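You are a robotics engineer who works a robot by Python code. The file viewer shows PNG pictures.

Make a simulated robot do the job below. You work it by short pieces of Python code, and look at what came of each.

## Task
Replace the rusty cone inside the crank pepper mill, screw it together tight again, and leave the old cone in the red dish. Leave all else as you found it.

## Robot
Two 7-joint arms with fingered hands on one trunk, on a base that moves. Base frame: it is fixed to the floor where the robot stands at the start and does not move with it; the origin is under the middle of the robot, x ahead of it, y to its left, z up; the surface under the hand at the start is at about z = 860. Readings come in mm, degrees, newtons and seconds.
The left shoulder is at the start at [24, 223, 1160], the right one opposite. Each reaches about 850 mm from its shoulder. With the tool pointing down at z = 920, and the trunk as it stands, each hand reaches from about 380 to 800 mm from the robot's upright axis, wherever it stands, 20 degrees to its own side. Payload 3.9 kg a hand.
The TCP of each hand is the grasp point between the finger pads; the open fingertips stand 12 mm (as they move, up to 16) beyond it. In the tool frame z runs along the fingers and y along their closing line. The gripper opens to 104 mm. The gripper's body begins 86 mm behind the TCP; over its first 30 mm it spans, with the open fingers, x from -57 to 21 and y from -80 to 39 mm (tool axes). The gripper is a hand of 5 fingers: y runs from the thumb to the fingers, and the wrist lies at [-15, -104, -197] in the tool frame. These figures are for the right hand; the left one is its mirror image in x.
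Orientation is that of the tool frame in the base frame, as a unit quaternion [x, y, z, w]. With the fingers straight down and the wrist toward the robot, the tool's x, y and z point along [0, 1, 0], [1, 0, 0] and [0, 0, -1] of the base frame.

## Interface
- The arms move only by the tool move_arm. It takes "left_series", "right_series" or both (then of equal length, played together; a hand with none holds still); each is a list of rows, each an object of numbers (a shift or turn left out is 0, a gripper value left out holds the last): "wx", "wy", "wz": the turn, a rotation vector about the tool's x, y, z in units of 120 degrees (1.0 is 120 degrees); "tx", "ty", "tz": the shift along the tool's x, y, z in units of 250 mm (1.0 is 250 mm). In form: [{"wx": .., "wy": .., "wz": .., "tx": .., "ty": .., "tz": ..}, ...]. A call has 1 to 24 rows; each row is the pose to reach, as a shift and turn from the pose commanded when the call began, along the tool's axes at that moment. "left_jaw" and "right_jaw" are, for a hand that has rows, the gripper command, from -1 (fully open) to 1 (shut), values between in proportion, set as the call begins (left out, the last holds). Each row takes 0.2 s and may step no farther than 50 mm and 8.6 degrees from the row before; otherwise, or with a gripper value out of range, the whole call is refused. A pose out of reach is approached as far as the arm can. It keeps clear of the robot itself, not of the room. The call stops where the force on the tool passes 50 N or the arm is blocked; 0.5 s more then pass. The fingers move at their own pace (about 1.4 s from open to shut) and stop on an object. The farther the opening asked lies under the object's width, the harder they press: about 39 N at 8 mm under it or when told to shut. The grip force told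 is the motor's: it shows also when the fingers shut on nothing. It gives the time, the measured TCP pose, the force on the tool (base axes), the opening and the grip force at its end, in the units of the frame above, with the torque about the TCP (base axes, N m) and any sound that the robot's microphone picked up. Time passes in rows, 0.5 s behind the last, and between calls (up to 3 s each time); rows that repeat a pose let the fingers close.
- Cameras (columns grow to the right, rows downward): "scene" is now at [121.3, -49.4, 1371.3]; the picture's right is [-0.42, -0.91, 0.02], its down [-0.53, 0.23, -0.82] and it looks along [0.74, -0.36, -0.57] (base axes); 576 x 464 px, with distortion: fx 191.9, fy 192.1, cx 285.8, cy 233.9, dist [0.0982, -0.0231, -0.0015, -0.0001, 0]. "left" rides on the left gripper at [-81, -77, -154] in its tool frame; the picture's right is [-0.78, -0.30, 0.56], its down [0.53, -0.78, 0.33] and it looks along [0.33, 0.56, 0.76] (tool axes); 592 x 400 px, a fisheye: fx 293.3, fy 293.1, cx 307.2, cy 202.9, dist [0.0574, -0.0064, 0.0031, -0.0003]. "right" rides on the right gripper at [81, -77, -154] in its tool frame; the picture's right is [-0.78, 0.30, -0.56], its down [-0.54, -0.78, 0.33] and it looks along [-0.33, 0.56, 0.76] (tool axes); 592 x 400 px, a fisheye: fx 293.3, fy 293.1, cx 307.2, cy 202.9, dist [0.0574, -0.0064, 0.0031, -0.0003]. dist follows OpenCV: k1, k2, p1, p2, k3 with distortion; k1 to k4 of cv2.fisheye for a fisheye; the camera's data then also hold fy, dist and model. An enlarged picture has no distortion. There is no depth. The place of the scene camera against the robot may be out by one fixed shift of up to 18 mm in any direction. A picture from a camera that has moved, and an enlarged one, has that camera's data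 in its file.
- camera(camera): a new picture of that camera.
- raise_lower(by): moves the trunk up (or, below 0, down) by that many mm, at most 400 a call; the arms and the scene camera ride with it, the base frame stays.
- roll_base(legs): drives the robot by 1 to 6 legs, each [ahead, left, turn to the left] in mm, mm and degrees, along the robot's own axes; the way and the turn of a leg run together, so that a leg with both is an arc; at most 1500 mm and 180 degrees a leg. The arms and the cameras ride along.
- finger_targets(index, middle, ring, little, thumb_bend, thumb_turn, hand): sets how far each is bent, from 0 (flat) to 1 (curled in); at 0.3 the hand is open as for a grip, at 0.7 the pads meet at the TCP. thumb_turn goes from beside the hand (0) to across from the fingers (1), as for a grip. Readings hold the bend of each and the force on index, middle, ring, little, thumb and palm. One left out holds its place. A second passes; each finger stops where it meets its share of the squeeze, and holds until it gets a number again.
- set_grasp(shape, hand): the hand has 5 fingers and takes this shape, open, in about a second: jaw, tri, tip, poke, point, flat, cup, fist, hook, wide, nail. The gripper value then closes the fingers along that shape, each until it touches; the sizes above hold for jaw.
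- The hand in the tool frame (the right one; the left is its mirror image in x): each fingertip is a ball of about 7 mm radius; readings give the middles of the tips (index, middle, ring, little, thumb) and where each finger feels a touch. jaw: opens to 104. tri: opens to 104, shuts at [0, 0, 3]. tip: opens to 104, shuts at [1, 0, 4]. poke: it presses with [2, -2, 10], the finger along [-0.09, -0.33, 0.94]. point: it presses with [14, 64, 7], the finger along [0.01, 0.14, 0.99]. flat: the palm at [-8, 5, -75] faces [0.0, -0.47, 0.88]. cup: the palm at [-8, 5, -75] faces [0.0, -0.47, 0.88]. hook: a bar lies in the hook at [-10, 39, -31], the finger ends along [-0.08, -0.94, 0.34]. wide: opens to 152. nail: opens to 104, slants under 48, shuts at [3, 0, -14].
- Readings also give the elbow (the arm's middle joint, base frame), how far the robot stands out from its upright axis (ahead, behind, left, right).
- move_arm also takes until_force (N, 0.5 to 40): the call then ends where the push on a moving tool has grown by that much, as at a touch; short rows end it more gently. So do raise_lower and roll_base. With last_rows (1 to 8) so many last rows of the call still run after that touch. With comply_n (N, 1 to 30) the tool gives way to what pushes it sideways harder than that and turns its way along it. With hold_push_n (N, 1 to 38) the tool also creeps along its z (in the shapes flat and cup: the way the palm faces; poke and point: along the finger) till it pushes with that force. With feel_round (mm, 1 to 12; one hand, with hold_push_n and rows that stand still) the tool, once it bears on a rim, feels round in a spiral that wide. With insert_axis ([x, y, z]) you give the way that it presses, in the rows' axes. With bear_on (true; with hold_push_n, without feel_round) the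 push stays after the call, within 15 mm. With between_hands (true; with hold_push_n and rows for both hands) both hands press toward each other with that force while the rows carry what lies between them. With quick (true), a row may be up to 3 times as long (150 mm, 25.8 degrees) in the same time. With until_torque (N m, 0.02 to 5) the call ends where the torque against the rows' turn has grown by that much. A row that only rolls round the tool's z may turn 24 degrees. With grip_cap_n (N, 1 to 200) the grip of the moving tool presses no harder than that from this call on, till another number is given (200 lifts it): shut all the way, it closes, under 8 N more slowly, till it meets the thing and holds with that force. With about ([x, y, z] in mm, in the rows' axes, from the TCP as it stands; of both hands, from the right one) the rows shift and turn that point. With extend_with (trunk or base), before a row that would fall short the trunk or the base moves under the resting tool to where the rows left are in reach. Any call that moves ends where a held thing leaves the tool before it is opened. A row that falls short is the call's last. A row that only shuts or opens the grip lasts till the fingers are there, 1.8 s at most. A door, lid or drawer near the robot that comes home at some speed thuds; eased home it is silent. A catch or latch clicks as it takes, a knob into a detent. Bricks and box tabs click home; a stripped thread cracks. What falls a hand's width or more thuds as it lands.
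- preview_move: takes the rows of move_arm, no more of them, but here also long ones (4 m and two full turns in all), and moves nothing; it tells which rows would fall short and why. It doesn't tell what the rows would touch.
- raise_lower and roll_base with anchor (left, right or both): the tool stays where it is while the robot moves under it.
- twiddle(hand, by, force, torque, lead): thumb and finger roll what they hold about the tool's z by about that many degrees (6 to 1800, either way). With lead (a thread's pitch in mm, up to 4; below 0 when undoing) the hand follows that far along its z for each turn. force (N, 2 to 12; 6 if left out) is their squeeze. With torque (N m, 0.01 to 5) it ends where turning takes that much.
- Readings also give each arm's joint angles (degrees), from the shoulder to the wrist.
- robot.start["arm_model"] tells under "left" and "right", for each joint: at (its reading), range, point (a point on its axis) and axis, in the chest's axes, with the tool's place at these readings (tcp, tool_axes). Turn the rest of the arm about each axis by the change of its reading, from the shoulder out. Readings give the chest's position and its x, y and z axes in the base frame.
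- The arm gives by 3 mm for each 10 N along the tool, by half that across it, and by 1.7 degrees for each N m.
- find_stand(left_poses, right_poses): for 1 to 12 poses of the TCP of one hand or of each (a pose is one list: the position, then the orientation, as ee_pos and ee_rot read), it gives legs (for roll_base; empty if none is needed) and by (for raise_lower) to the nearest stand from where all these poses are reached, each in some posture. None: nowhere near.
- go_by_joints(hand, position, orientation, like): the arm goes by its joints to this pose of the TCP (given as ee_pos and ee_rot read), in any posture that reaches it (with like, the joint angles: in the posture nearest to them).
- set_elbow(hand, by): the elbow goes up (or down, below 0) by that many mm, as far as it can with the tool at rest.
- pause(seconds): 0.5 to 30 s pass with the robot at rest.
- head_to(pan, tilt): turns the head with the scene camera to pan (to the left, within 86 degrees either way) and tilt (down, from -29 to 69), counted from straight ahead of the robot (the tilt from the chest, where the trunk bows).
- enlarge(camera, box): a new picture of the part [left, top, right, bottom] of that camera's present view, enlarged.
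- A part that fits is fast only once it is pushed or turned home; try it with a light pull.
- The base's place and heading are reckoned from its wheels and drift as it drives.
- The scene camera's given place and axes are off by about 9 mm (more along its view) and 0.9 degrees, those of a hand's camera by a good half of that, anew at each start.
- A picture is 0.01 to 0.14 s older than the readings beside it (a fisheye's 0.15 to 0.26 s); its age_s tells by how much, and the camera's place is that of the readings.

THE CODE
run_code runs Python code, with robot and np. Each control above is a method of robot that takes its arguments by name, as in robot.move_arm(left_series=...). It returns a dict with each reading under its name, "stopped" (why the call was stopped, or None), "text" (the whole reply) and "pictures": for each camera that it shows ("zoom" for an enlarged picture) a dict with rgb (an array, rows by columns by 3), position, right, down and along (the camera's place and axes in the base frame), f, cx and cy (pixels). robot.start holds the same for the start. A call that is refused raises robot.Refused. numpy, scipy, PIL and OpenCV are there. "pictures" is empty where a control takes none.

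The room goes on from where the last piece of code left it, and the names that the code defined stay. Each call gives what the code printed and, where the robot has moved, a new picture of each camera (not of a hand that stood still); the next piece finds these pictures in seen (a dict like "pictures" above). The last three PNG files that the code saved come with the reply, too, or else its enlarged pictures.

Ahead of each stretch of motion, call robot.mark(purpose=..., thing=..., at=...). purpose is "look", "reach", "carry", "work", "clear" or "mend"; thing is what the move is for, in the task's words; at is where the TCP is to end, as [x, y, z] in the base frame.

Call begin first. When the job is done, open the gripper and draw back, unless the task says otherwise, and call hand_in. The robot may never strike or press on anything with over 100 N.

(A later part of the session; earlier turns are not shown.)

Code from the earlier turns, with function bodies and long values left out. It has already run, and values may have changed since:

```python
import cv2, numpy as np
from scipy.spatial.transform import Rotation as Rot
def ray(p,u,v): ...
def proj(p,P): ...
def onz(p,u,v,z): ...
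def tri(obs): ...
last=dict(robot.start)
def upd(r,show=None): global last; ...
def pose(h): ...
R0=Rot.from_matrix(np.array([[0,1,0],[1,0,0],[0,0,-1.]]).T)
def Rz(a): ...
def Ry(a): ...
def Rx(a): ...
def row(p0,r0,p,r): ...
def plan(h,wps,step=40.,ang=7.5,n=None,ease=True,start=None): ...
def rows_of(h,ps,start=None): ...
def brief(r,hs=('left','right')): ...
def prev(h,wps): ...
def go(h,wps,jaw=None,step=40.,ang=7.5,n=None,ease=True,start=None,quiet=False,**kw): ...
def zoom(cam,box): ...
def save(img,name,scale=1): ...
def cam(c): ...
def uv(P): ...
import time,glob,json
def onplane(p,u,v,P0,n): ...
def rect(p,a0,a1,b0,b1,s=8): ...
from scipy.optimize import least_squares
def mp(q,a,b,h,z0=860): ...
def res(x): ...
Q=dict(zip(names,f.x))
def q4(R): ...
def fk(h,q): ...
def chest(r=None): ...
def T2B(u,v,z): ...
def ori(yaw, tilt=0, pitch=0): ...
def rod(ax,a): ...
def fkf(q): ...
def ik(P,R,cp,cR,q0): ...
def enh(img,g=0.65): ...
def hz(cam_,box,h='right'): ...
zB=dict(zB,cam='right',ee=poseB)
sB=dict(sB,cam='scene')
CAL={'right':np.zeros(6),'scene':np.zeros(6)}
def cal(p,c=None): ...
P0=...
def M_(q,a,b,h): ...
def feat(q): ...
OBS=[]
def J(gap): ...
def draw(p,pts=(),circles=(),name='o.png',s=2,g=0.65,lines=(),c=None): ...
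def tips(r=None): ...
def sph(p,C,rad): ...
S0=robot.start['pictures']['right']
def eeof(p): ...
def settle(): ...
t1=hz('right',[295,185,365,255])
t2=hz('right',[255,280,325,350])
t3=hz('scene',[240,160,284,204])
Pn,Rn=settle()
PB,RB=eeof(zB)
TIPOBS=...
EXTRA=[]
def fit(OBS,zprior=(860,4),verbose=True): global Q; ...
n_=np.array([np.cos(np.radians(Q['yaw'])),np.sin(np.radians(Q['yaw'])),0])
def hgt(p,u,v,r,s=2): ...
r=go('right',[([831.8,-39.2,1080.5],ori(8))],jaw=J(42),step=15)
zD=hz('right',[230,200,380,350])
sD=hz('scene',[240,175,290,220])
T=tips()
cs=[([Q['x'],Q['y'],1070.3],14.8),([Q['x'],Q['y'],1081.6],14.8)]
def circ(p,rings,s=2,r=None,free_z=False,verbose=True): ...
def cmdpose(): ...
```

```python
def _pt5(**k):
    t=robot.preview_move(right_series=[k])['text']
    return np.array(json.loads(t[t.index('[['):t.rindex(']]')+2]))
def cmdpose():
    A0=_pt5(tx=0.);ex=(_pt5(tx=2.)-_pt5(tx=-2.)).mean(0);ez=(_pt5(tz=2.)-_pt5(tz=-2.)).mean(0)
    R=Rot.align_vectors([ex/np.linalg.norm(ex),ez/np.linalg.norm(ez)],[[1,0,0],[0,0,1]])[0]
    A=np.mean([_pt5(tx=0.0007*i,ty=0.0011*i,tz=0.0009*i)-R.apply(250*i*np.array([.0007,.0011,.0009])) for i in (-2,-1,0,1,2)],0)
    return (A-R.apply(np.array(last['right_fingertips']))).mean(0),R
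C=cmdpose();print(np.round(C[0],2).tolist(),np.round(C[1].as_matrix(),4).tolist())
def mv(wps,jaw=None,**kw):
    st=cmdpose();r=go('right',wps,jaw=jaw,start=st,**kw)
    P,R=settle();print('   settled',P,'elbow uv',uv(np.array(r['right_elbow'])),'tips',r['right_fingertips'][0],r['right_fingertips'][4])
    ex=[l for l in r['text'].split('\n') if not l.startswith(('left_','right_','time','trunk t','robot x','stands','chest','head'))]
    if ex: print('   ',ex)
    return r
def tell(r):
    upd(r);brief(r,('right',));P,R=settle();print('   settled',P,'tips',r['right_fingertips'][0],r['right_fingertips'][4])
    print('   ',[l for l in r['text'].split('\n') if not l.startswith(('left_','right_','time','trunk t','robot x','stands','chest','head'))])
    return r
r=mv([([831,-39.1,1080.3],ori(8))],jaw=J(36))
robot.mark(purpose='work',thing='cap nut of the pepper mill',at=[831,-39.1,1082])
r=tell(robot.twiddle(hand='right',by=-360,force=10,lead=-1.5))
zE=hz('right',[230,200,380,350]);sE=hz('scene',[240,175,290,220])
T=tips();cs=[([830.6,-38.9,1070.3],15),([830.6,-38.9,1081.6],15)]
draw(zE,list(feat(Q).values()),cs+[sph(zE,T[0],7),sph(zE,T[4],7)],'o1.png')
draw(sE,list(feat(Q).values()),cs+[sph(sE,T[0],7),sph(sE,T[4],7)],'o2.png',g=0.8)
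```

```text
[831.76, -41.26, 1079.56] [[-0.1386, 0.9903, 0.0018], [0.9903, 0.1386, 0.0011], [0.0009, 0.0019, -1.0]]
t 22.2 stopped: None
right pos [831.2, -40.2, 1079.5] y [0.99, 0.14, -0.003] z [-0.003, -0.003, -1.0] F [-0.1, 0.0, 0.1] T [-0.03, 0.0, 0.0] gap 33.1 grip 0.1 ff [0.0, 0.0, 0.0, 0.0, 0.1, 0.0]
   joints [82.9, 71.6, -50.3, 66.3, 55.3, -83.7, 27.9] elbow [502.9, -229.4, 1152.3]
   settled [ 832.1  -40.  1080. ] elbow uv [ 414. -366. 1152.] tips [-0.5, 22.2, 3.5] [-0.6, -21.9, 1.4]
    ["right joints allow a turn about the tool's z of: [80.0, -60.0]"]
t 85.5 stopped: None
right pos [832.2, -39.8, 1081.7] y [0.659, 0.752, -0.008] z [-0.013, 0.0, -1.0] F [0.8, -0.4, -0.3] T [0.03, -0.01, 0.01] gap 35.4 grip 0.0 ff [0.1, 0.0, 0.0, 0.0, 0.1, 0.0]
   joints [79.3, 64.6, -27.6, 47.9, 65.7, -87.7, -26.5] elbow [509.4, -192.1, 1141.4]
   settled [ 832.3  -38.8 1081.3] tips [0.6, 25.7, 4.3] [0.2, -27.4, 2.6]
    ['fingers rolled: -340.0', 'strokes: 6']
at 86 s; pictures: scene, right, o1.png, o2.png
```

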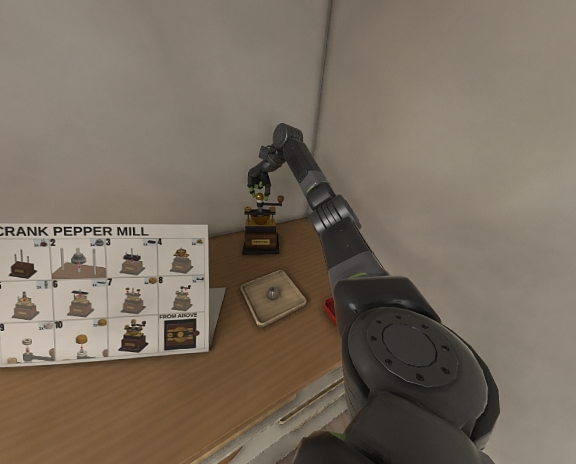

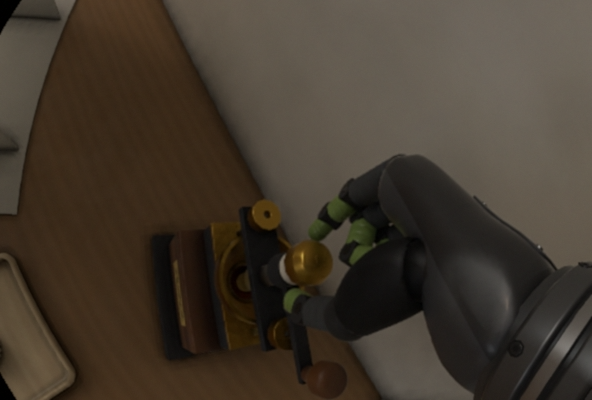

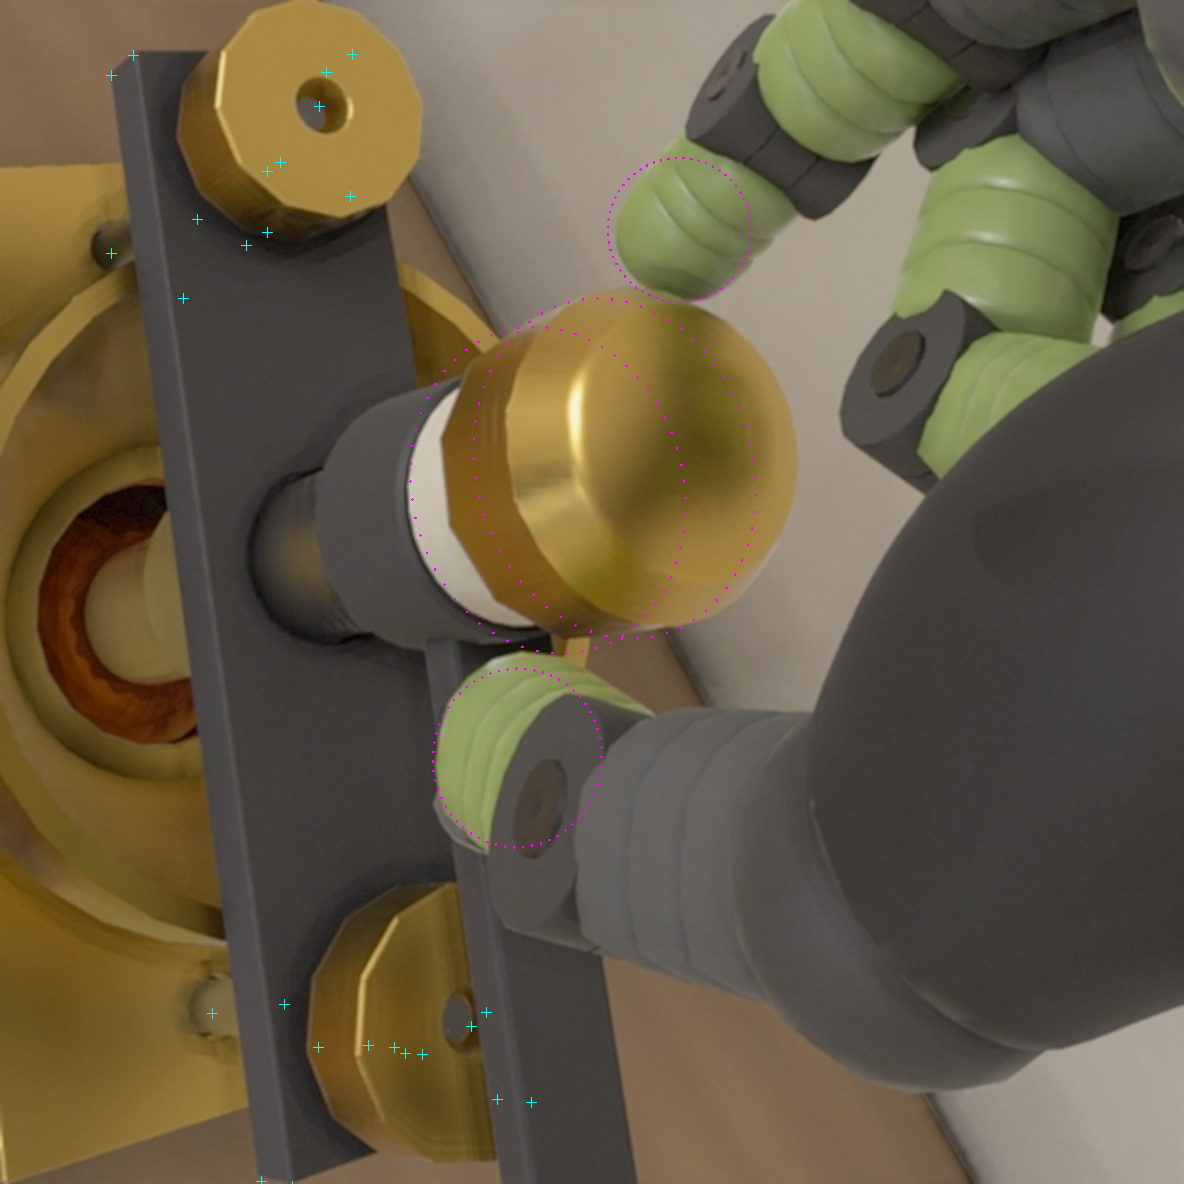

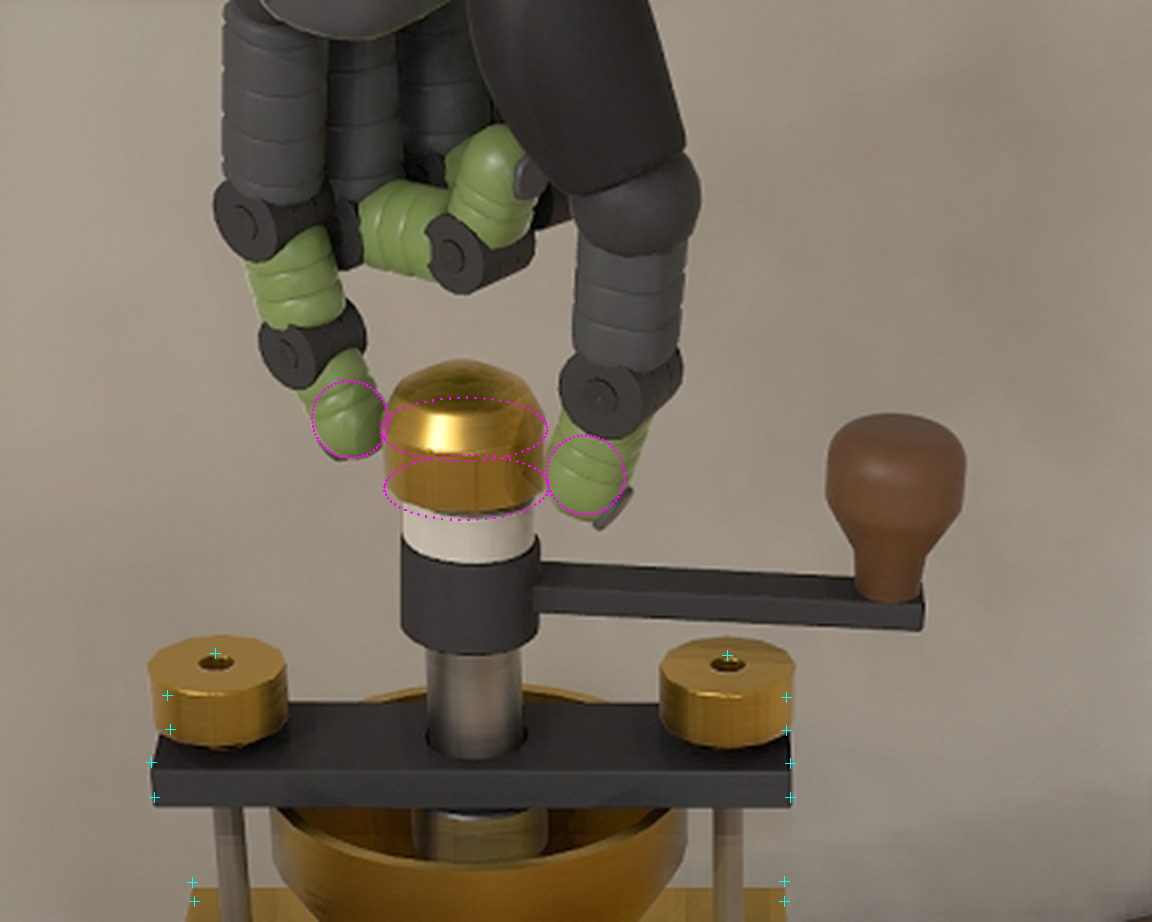

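```python
zF=hz('right',[140,190,350,400]);t4=hz('scene',[240,160,284,204])
draw(zF,list(feat(Q).values()),[],'o1.png')
A=np.concatenate([t3['rgb'][330:461,190:330],t4['rgb'][330:461,190:330]],1);save(enh(A,0.8),'o2.png',4)
print(t3['position'],t4['position'])
```

```text
[ 134.6   -2.4 1375.7] [ 135.2   -1.9 1373.9]
at 86 s; pictures: o1.png, o2.png
```

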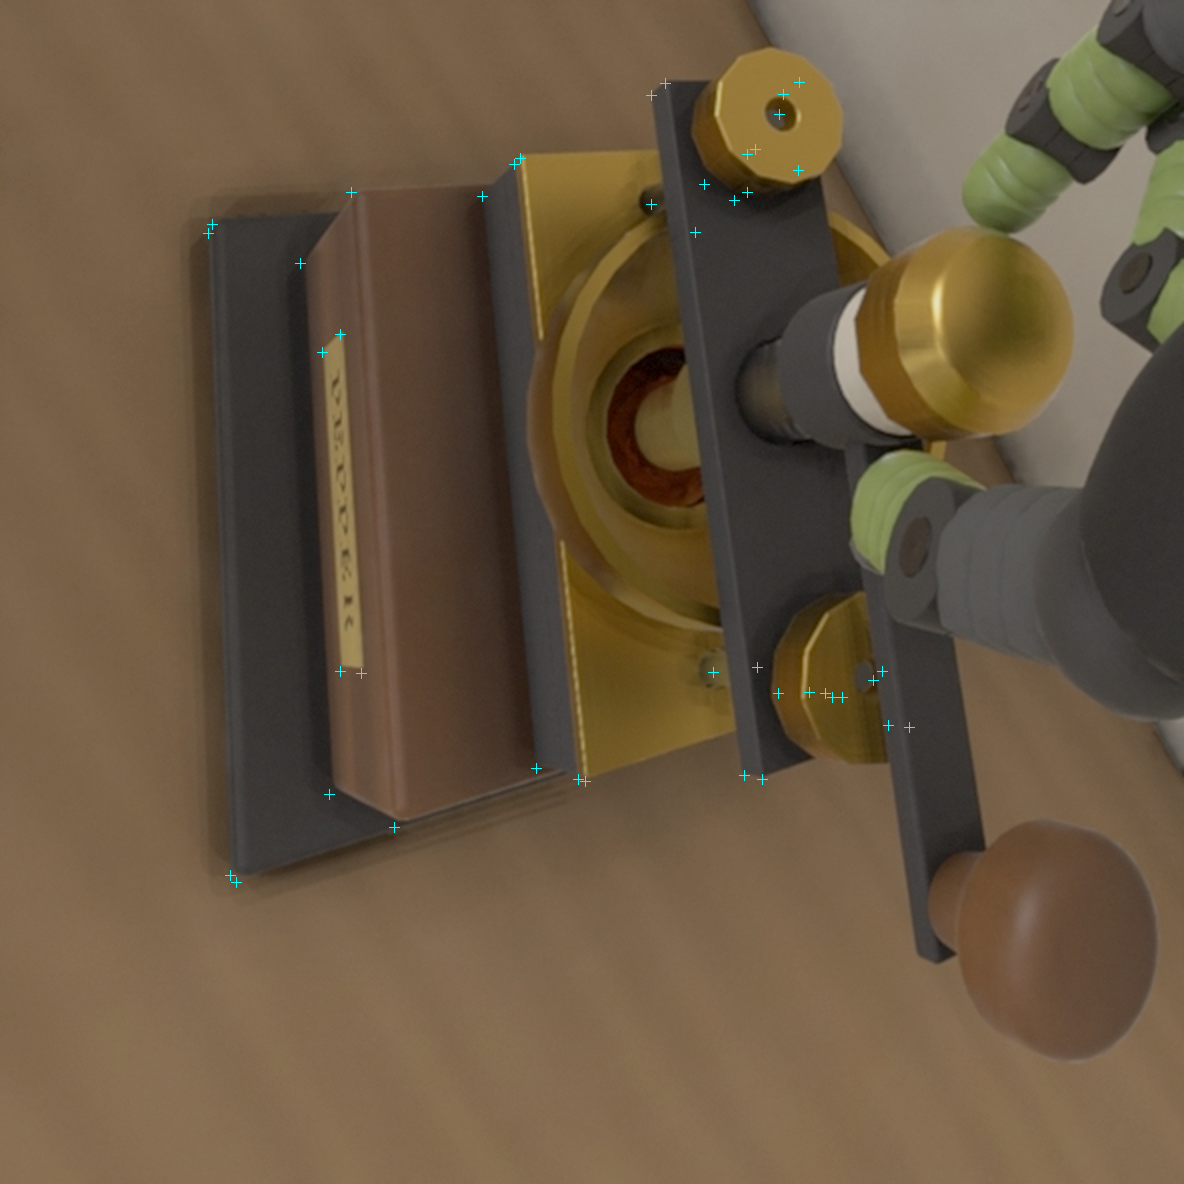

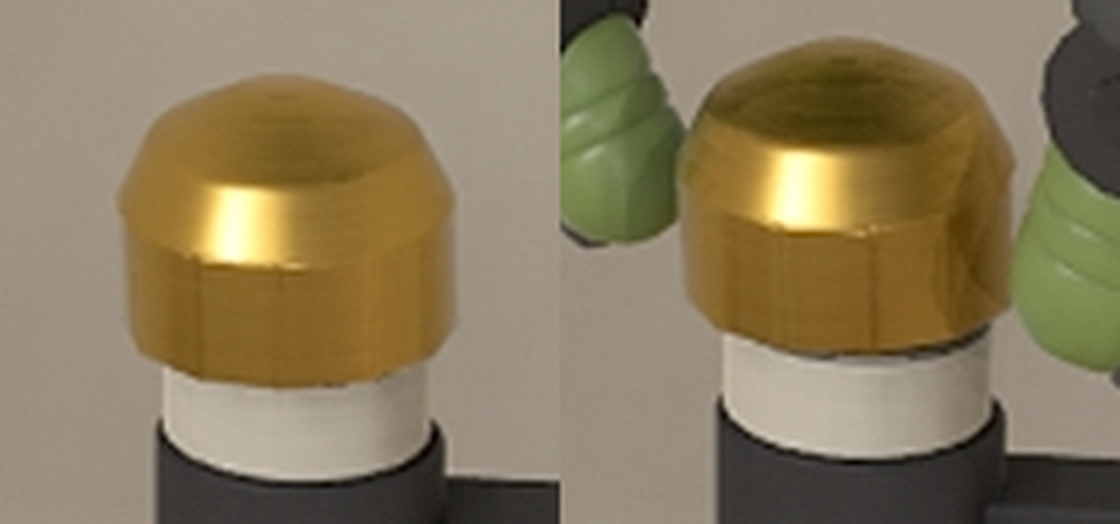

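```python
OBS.append((zF,2,dict(p1FL=(214,218),p1FR=(240,876),b0FL=(303,260),b0FR=(335,789),b1FL=(354,191),b1FR=(398,823),h1FL=(522,154),h1FR=(584,777),r0FL=(483,193),r0FR=(536,764),g0FL=(652,90),g1FL=(666,80),g1FR=(760,773),g0FR=(742,769),nL=(783,113),l0L=(323,350),l1L=(342,333),l1R=(362,669),l0R=(341,666))))
OBS.append((zD,2,dict(nL=(44,210),g0FR=(567,1008),g1FR=(600,1010),h1FR=(337,1096),r0FR=(243,1085))))
OBS.append((sE,2,dict(nL=(216,662),nR=(728,664),g1FL=(151,769),g0FL=(154,805),g1FR=(792,771),g0FR=(791,805),h1BL=(191,888),h1BR=(787,889))))
T=tips();TIPOBS+=[(zE,2,T[0],(682,232),0.7),(zE,2,T[4],(523,745),0.9),(sE,2,T[0],(350,421),0.8),(sE,2,T[4],(587,481),0.8)]
f=fit(OBS)
x=circ(zE,[(1083.1,[(507,410),(514,500),(566,586),(660,638),(797,460),(630,286),(745,345)]),(1071.8,[(442,440),(449,527),(497,597),(566,639),(468,367)])])
```

```text
{'x': (831.2, 0.9), 'y': (-38.3, 0.5), 'yaw': (-6.8, 0.2), 'z0': (862.6, 2.0), 'P': (74.1, 0.4), 'hp': (9.9, 1.4), 'Ba': (54.9, 0.3), 'Bb': (62.2, 0.4), 'hb': (79.2, 1.2), 'Ra': (27.6, 0.2), 'Rb': (59.9, 0.3), 'hr': (104.8, 1.3), 'hpl': (109.1, 1.2), 's': (48.0, 0.2), 'Ga': (14.6, 0.3), 'Gb': (59.7, 0.2), 'hg0': (150.4, 1.3), 'hg1': (157.5, 1.3), 'hn': (172.9, 1.4), 'lw': (35.1, 0.2), 'l0': (34.4, 1.2), 'l1': (58.4, 1.3)}
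{'right': [-1.59, -3.19, -2.8, 0.55, -0.07, 0.01], 'scene': [-5.38, 3.7, 9.42, 0.18, -0.11, 0.36]}
right rms 0.47 [] [-0.17, 0.5, 0.17, -0.16, -0.02, 0.01]
scene rms 0.44 [] [-0.01, 0.01, -0.17, 0.02, -0.02, 0.03]
right rms 0.75 ['r0FR'] [-0.35, 0.04, 0.35, 0.09, -0.02, 0.07]
right rms 0.48 [] [-0.33, 0.34, 0.07, 0.03, -0.05, -0.04]
right rms 1.0 ['r0FR'] [0.88, -1.15, -0.63, 0.03, 0.05, -0.04]
scene rms 0.34 [] [-0.08, -0.09, 0.13, 0.05, -0.03, -0.03]
tips [ 0.4 -1.2 -0.1  0.4  0.2  0.4 -0.2  0.2  0.4  1.2 -0.5  0.3  0.6  0.4  0.2  0.5  0.3 -0.3 -0.2 -0.3 -0.3  0.7  0.2 -0.1 -0.3 -1.1]
centre [833.3 -39.1] r [15.7 15.6] dz 0.0 rms 0.24 in tool [-0.9  0.4 -1.8]
at 86 s; pictures: none, as the robot has not moved
```

```python
robot.mark(purpose='work',thing='cap nut of the pepper mill',at=[831,-39.1,1087])
r=tell(robot.twiddle(hand='right',by=-1440,force=6,lead=-1.5))
def look(rb=[230,200,380,350],sb=[236,165,296,220],cs=(),pts=()):
    global zr,zs
    zr=hz('right',rb);zs=hz('scene',sb);T=tips()
    draw(zr,pts,list(cs),'o1.png');draw(zs,pts,list(cs),'o2.png',g=0.8)
look()
```

```text
t 149.1 stopped: None
right pos [832.0, -37.1, 1083.9] y [0.662, 0.749, -0.003] z [-0.007, 0.003, -1.0] F [0.3, 0.0, 0.1] T [-0.01, 0.0, 0.02] gap 32.1 grip 0.0 ff [0.0, 0.1, 0.1, 0.1, 0.0, 0.0]
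   joints [77.0, 61.6, -18.1, 47.9, 58.4, -90.6, -27.7] elbow [515.8, -184.3, 1133.3]
   settled [ 832.6  -37.6 1083.7] tips [0.6, 22.9, 4.2] [-0.1, -23.3, 3.4]
    ['fingers rolled: -360.0', 'strokes: 6']
at 149 s; pictures: scene, right, o1.png, o2.png
```

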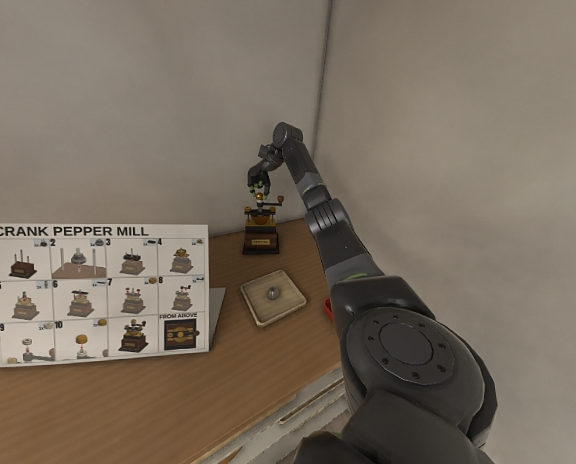

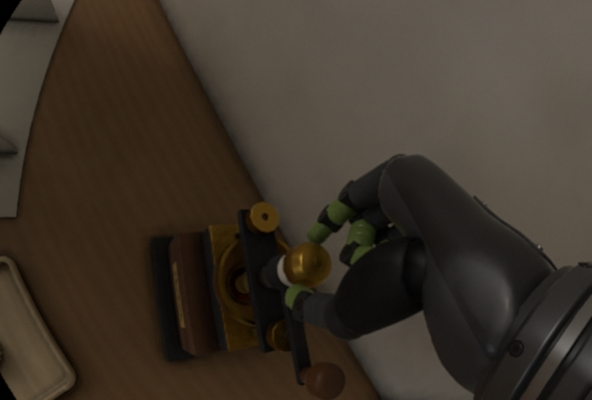

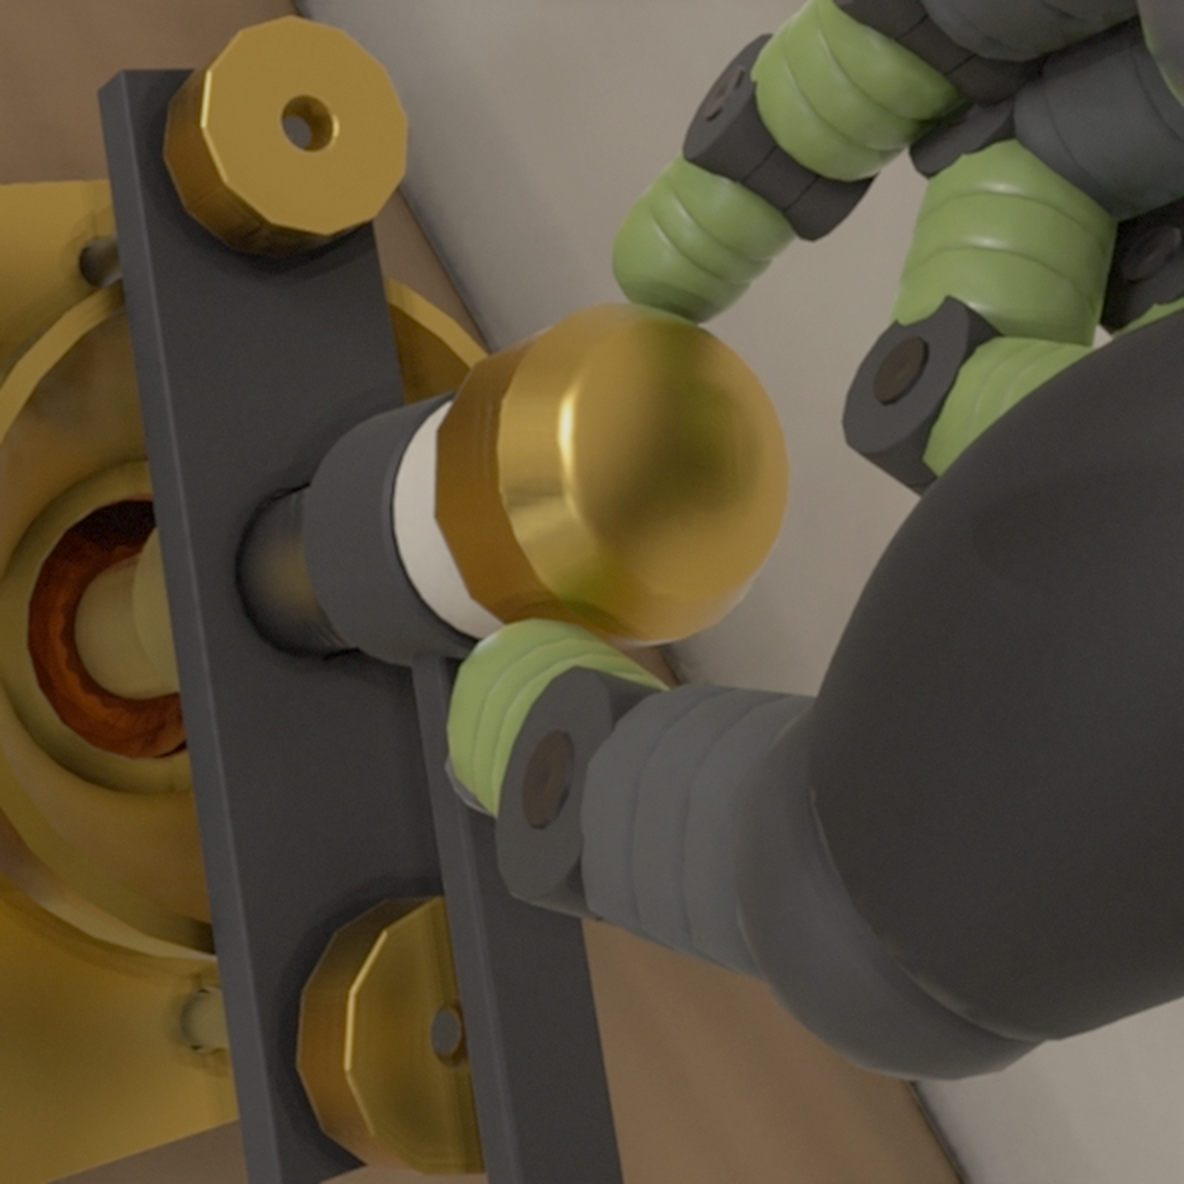

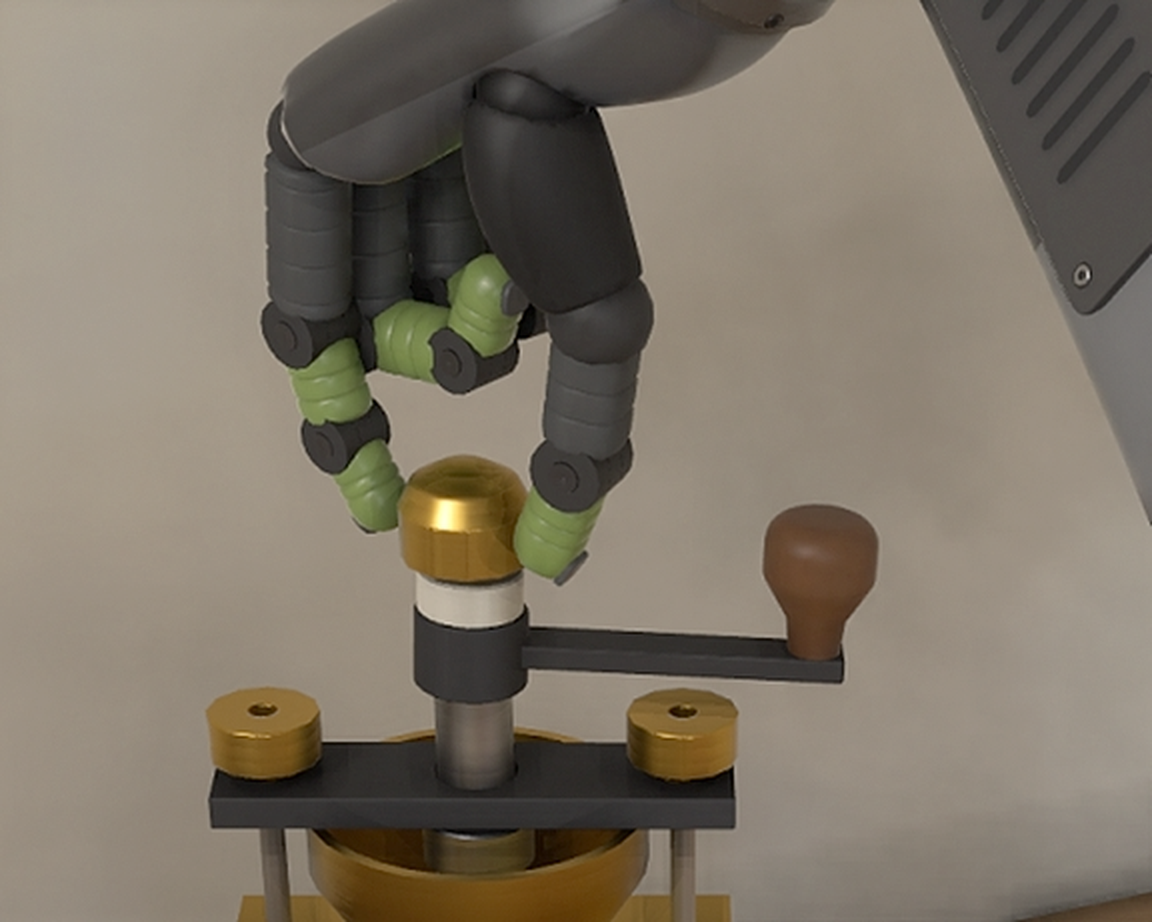

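```python
t5=hz('scene',[240,160,284,204])
A=np.concatenate([t['rgb'][320:461,190:330] for t in (t3,t4,t5)],1);save(enh(A,0.8),'o0.png',3)
t0=time.time()
r=tell(robot.twiddle(hand='right',by=-1080,force=6,lead=-1.5));print(time.time()-t0)
look()
```

```text
t 214.0 stopped: None
right pos [830.9, -37.7, 1085.5] y [0.666, 0.746, -0.002] z [-0.006, 0.002, -1.0] F [0.4, 0.5, -0.5] T [-0.04, 0.01, 0.02] gap 35.3 grip 0.0 ff [0.1, 0.0, 0.0, 0.0, 0.0, 0.1]
   joints [76.0, 59.9, -12.7, 48.5, 53.7, -92.5, -28.3] elbow [517.6, -174.0, 1129.4]
   settled [ 831.8  -37.5 1087.1] tips [0.2, 25.6, 5.9] [-0.1, -26.7, 2.5]
    ['fingers rolled: -360.0', 'strokes: 6']
172.38015913963318
at 214 s; pictures: scene, right, o0.png, o1.png, o2.png
```

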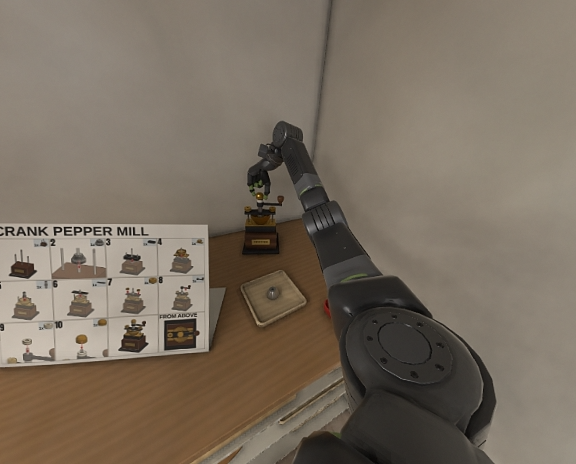

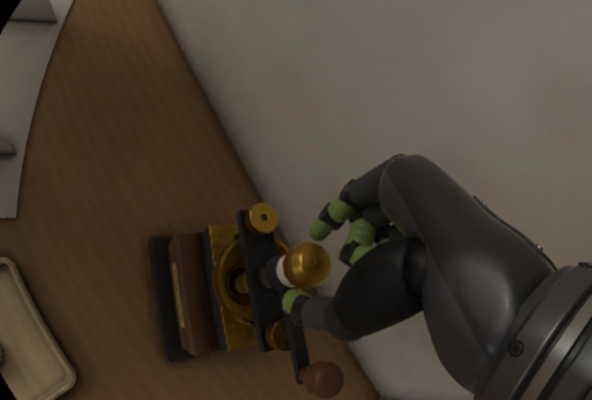

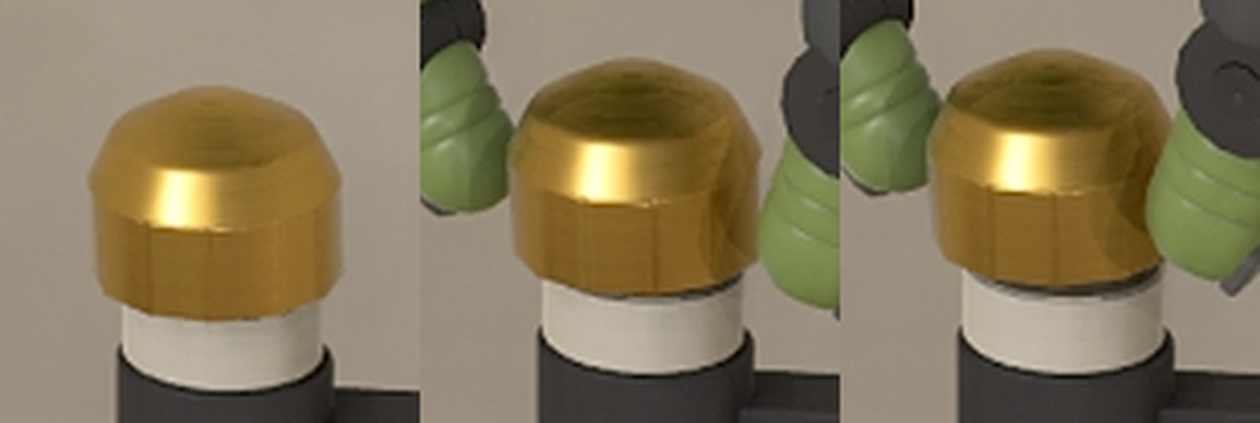

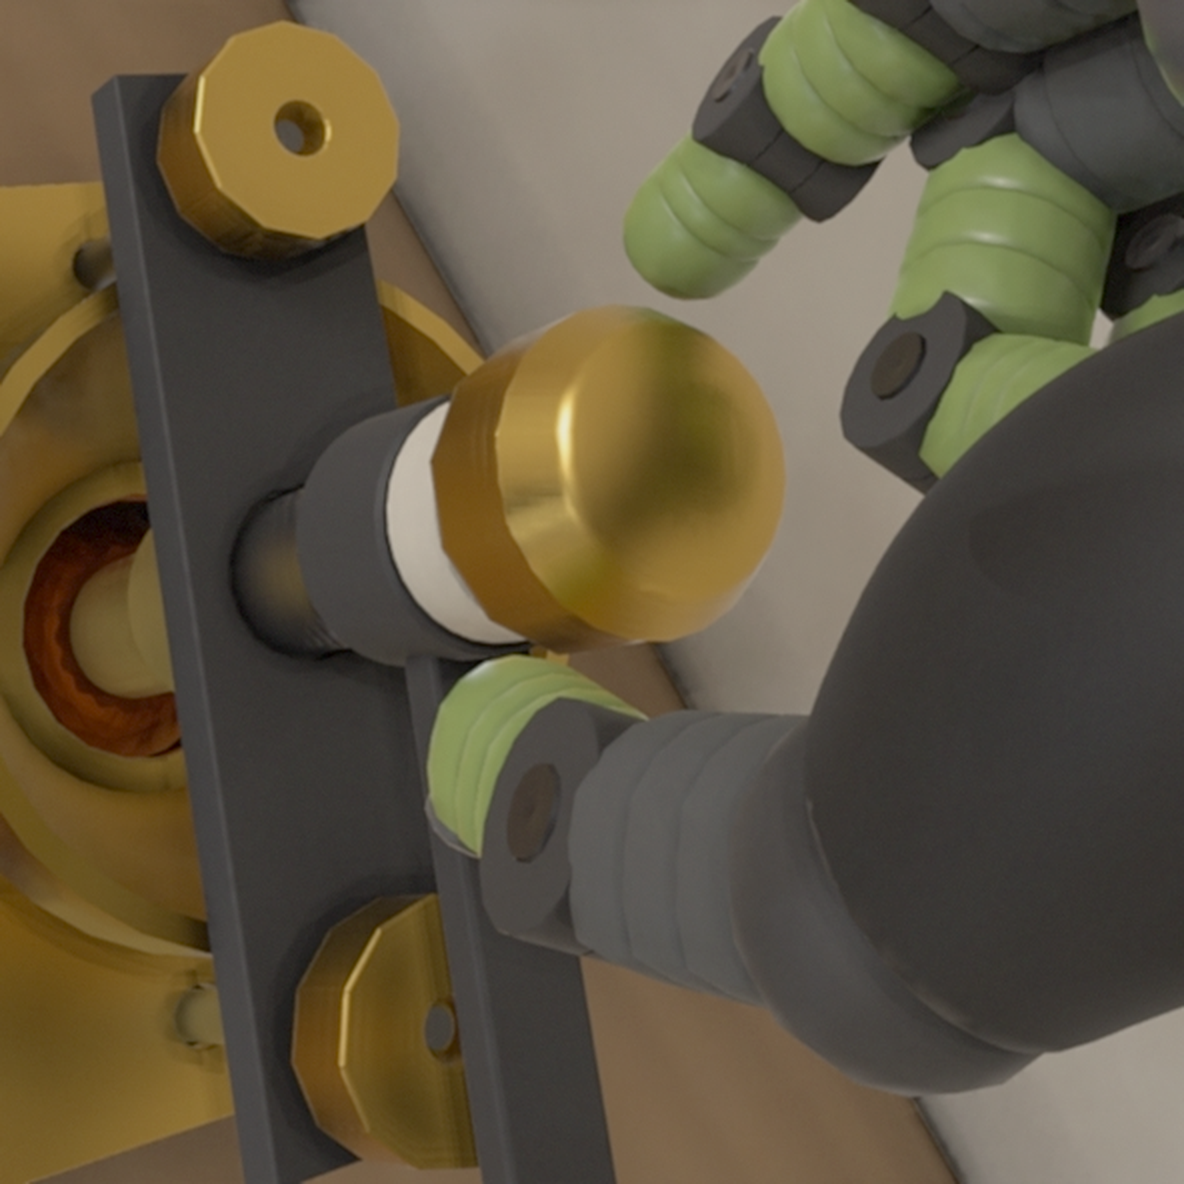

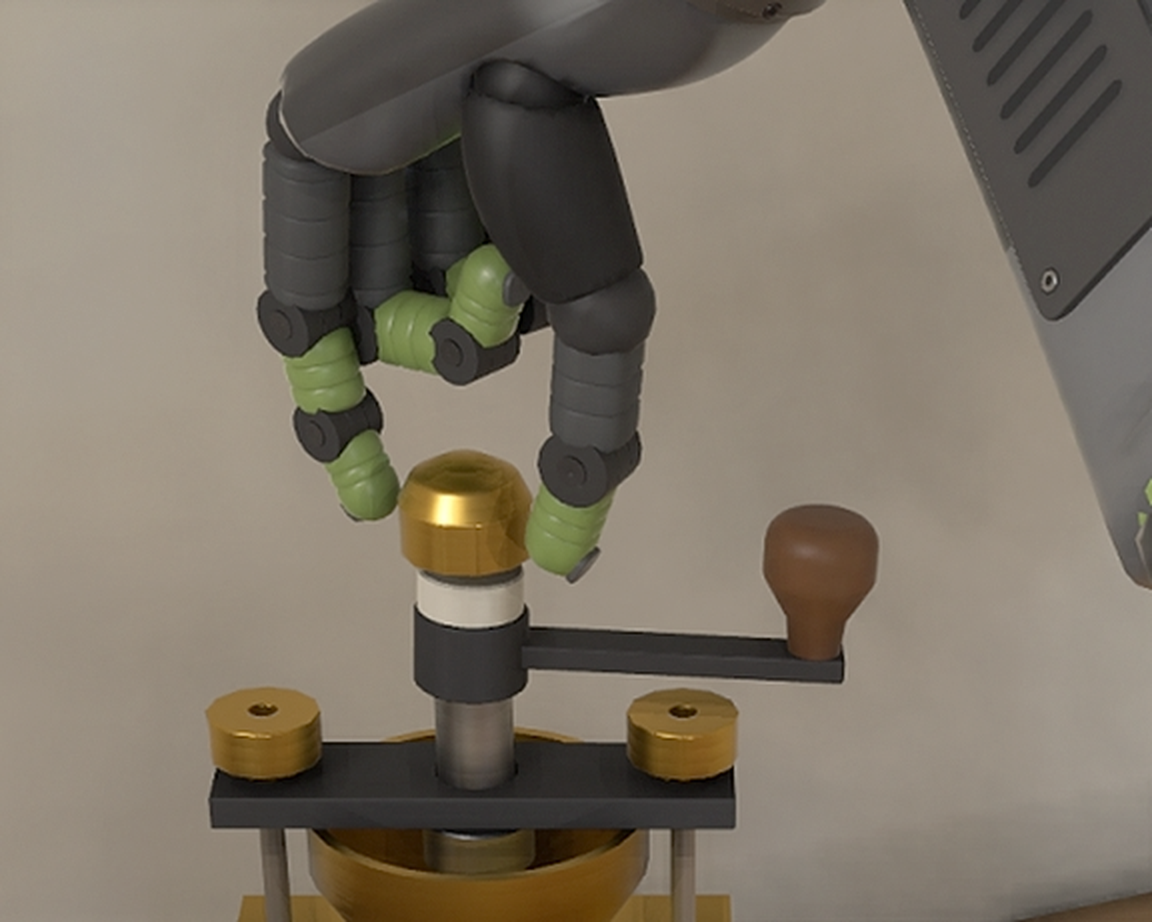

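```python
r=tell(robot.twiddle(hand='right',by=-1080,force=6,lead=-1.0))
look()
```

```text
t 277.7 stopped: None
right pos [832.3, -38.9, 1088.1] y [0.665, 0.747, -0.005] z [-0.008, 0.001, -1.0] F [-0.2, 0.2, 0.2] T [-0.02, 0.01, 0.03] gap 34.9 grip 0.1 ff [0.0, 0.0, 0.1, 0.0, 0.1, 0.0]
   joints [76.6, 58.7, -10.3, 47.7, 50.9, -93.7, -29.7] elbow [515.1, -166.7, 1130.6]
   settled [ 831.5  -39.4 1087.8] tips [0.5, 23.6, 3.9] [0.0, -24.9, 3.3]
    ['fingers rolled: -360.0', 'strokes: 6']
at 278 s; pictures: scene, o1.png, o2.png
```

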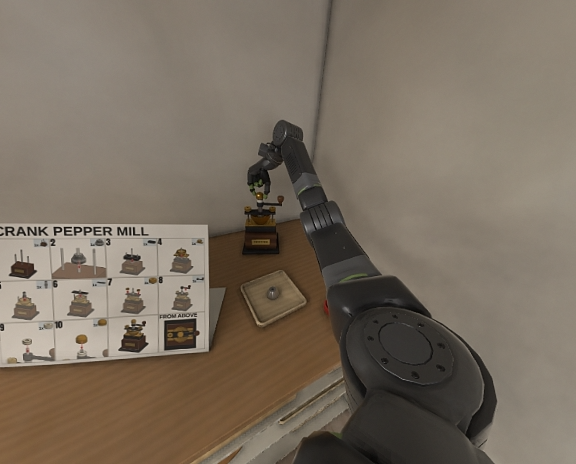

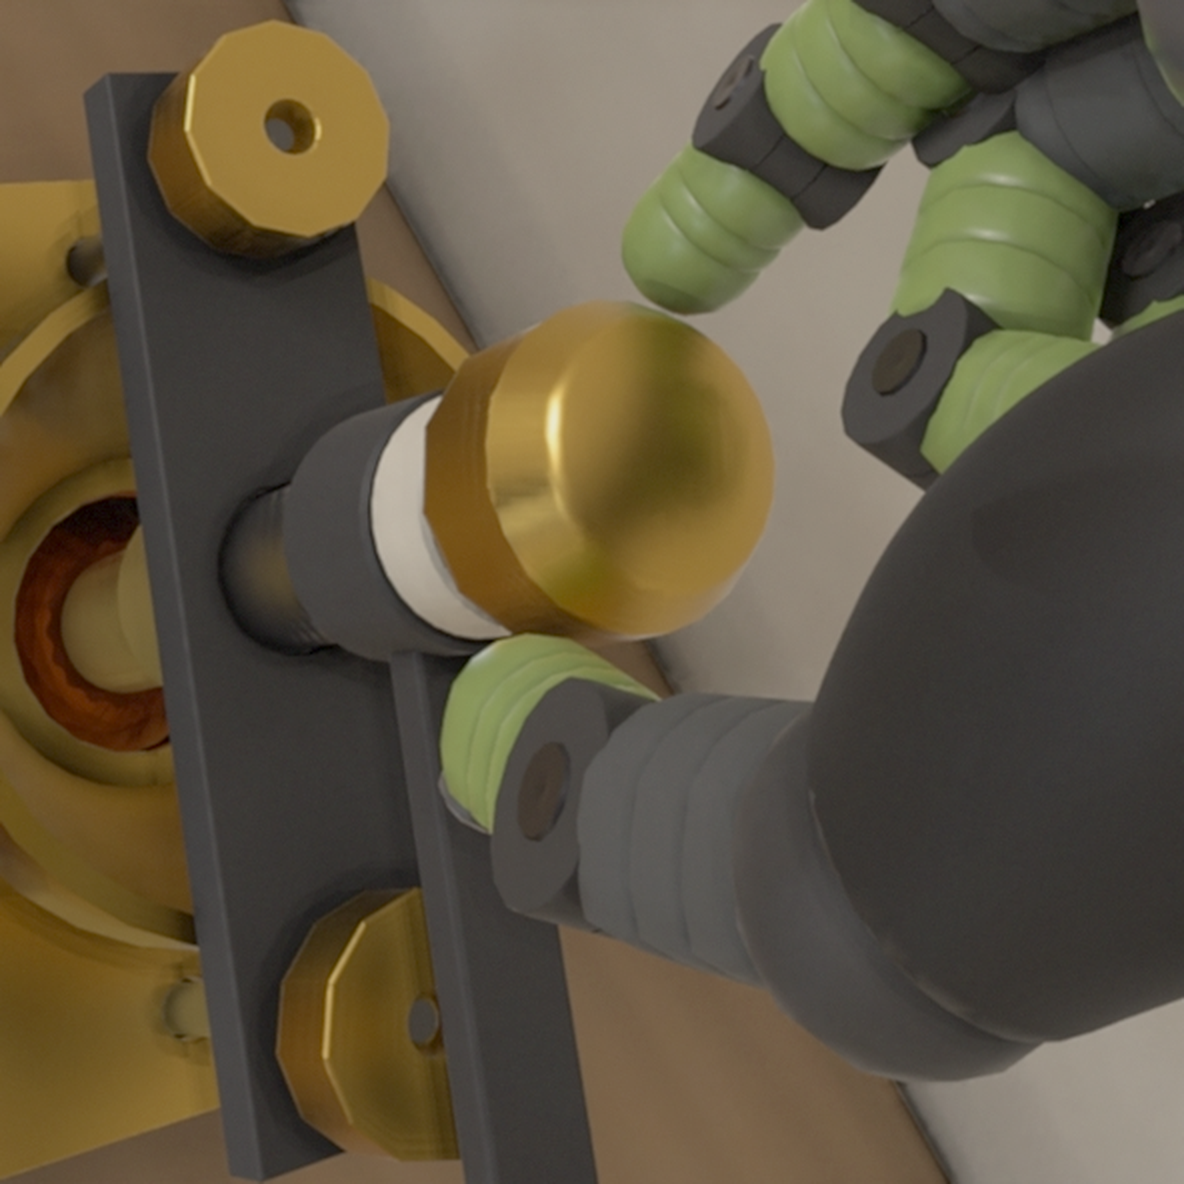

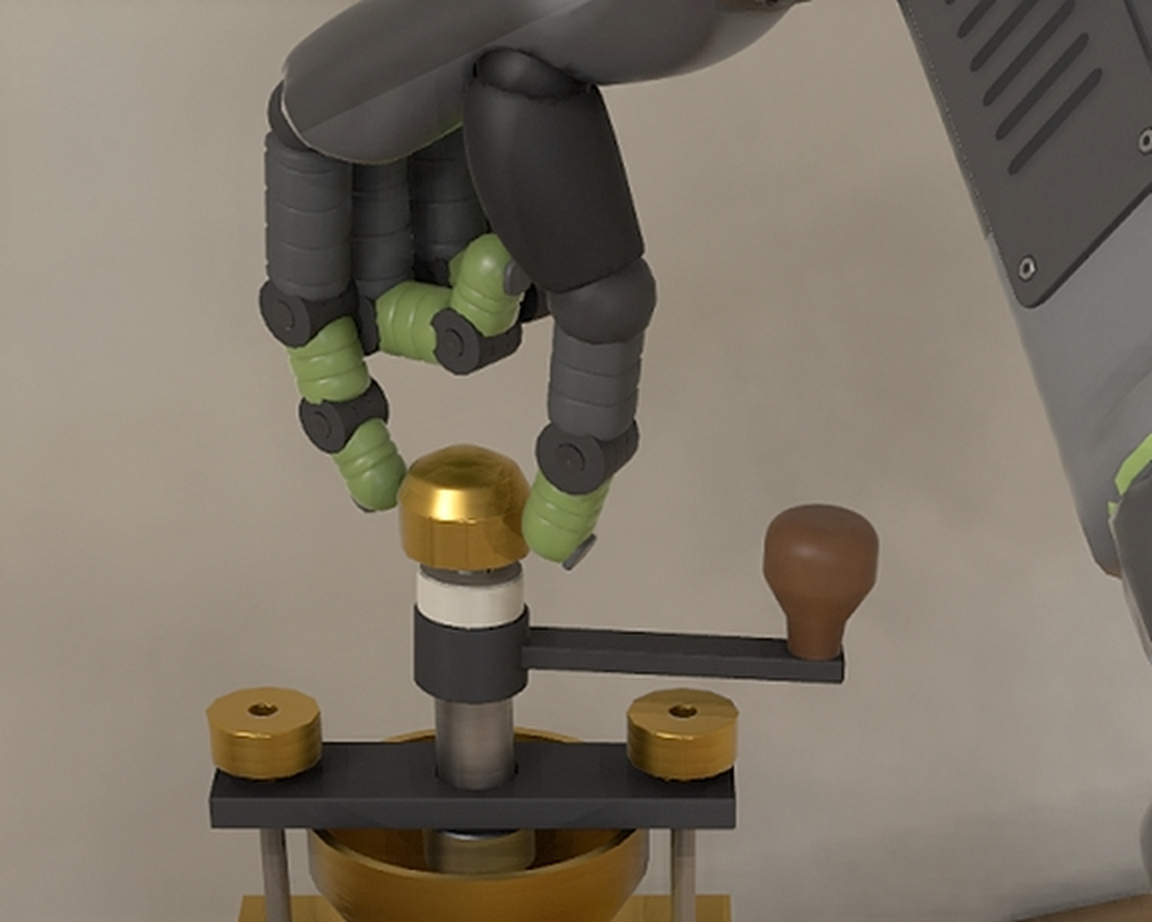

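```python
r=tell(robot.twiddle(hand='right',by=-1080,force=6,lead=-0.3))
look()
```

```text
t 319.5 stopped: it has come off its thread and is still held
right pos [831.1, -40.0, 1092.1] y [0.66, 0.751, -0.006] z [-0.015, 0.006, -1.0] F [-0.1, 0.4, -0.4] T [-0.01, -0.01, 0.0] gap 25.0 grip 6.0 ff [6.0, 0.1, 0.1, 0.0, 5.9, 0.0]
   joints [78.0, 58.0, -9.1, 46.5, 49.4, -94.8, -30.4] elbow [517.4, -162.9, 1133.2]
   settled [ 831.3  -39.3 1093. ] tips [0.2, 19.8, 4.6] [-0.5, -19.4, 2.7]
    ['fingers rolled: -240.0', 'strokes: 4', 'stopped: it has come off its thread and is still held']
at 320 s; pictures: scene, right, o1.png, o2.png
```

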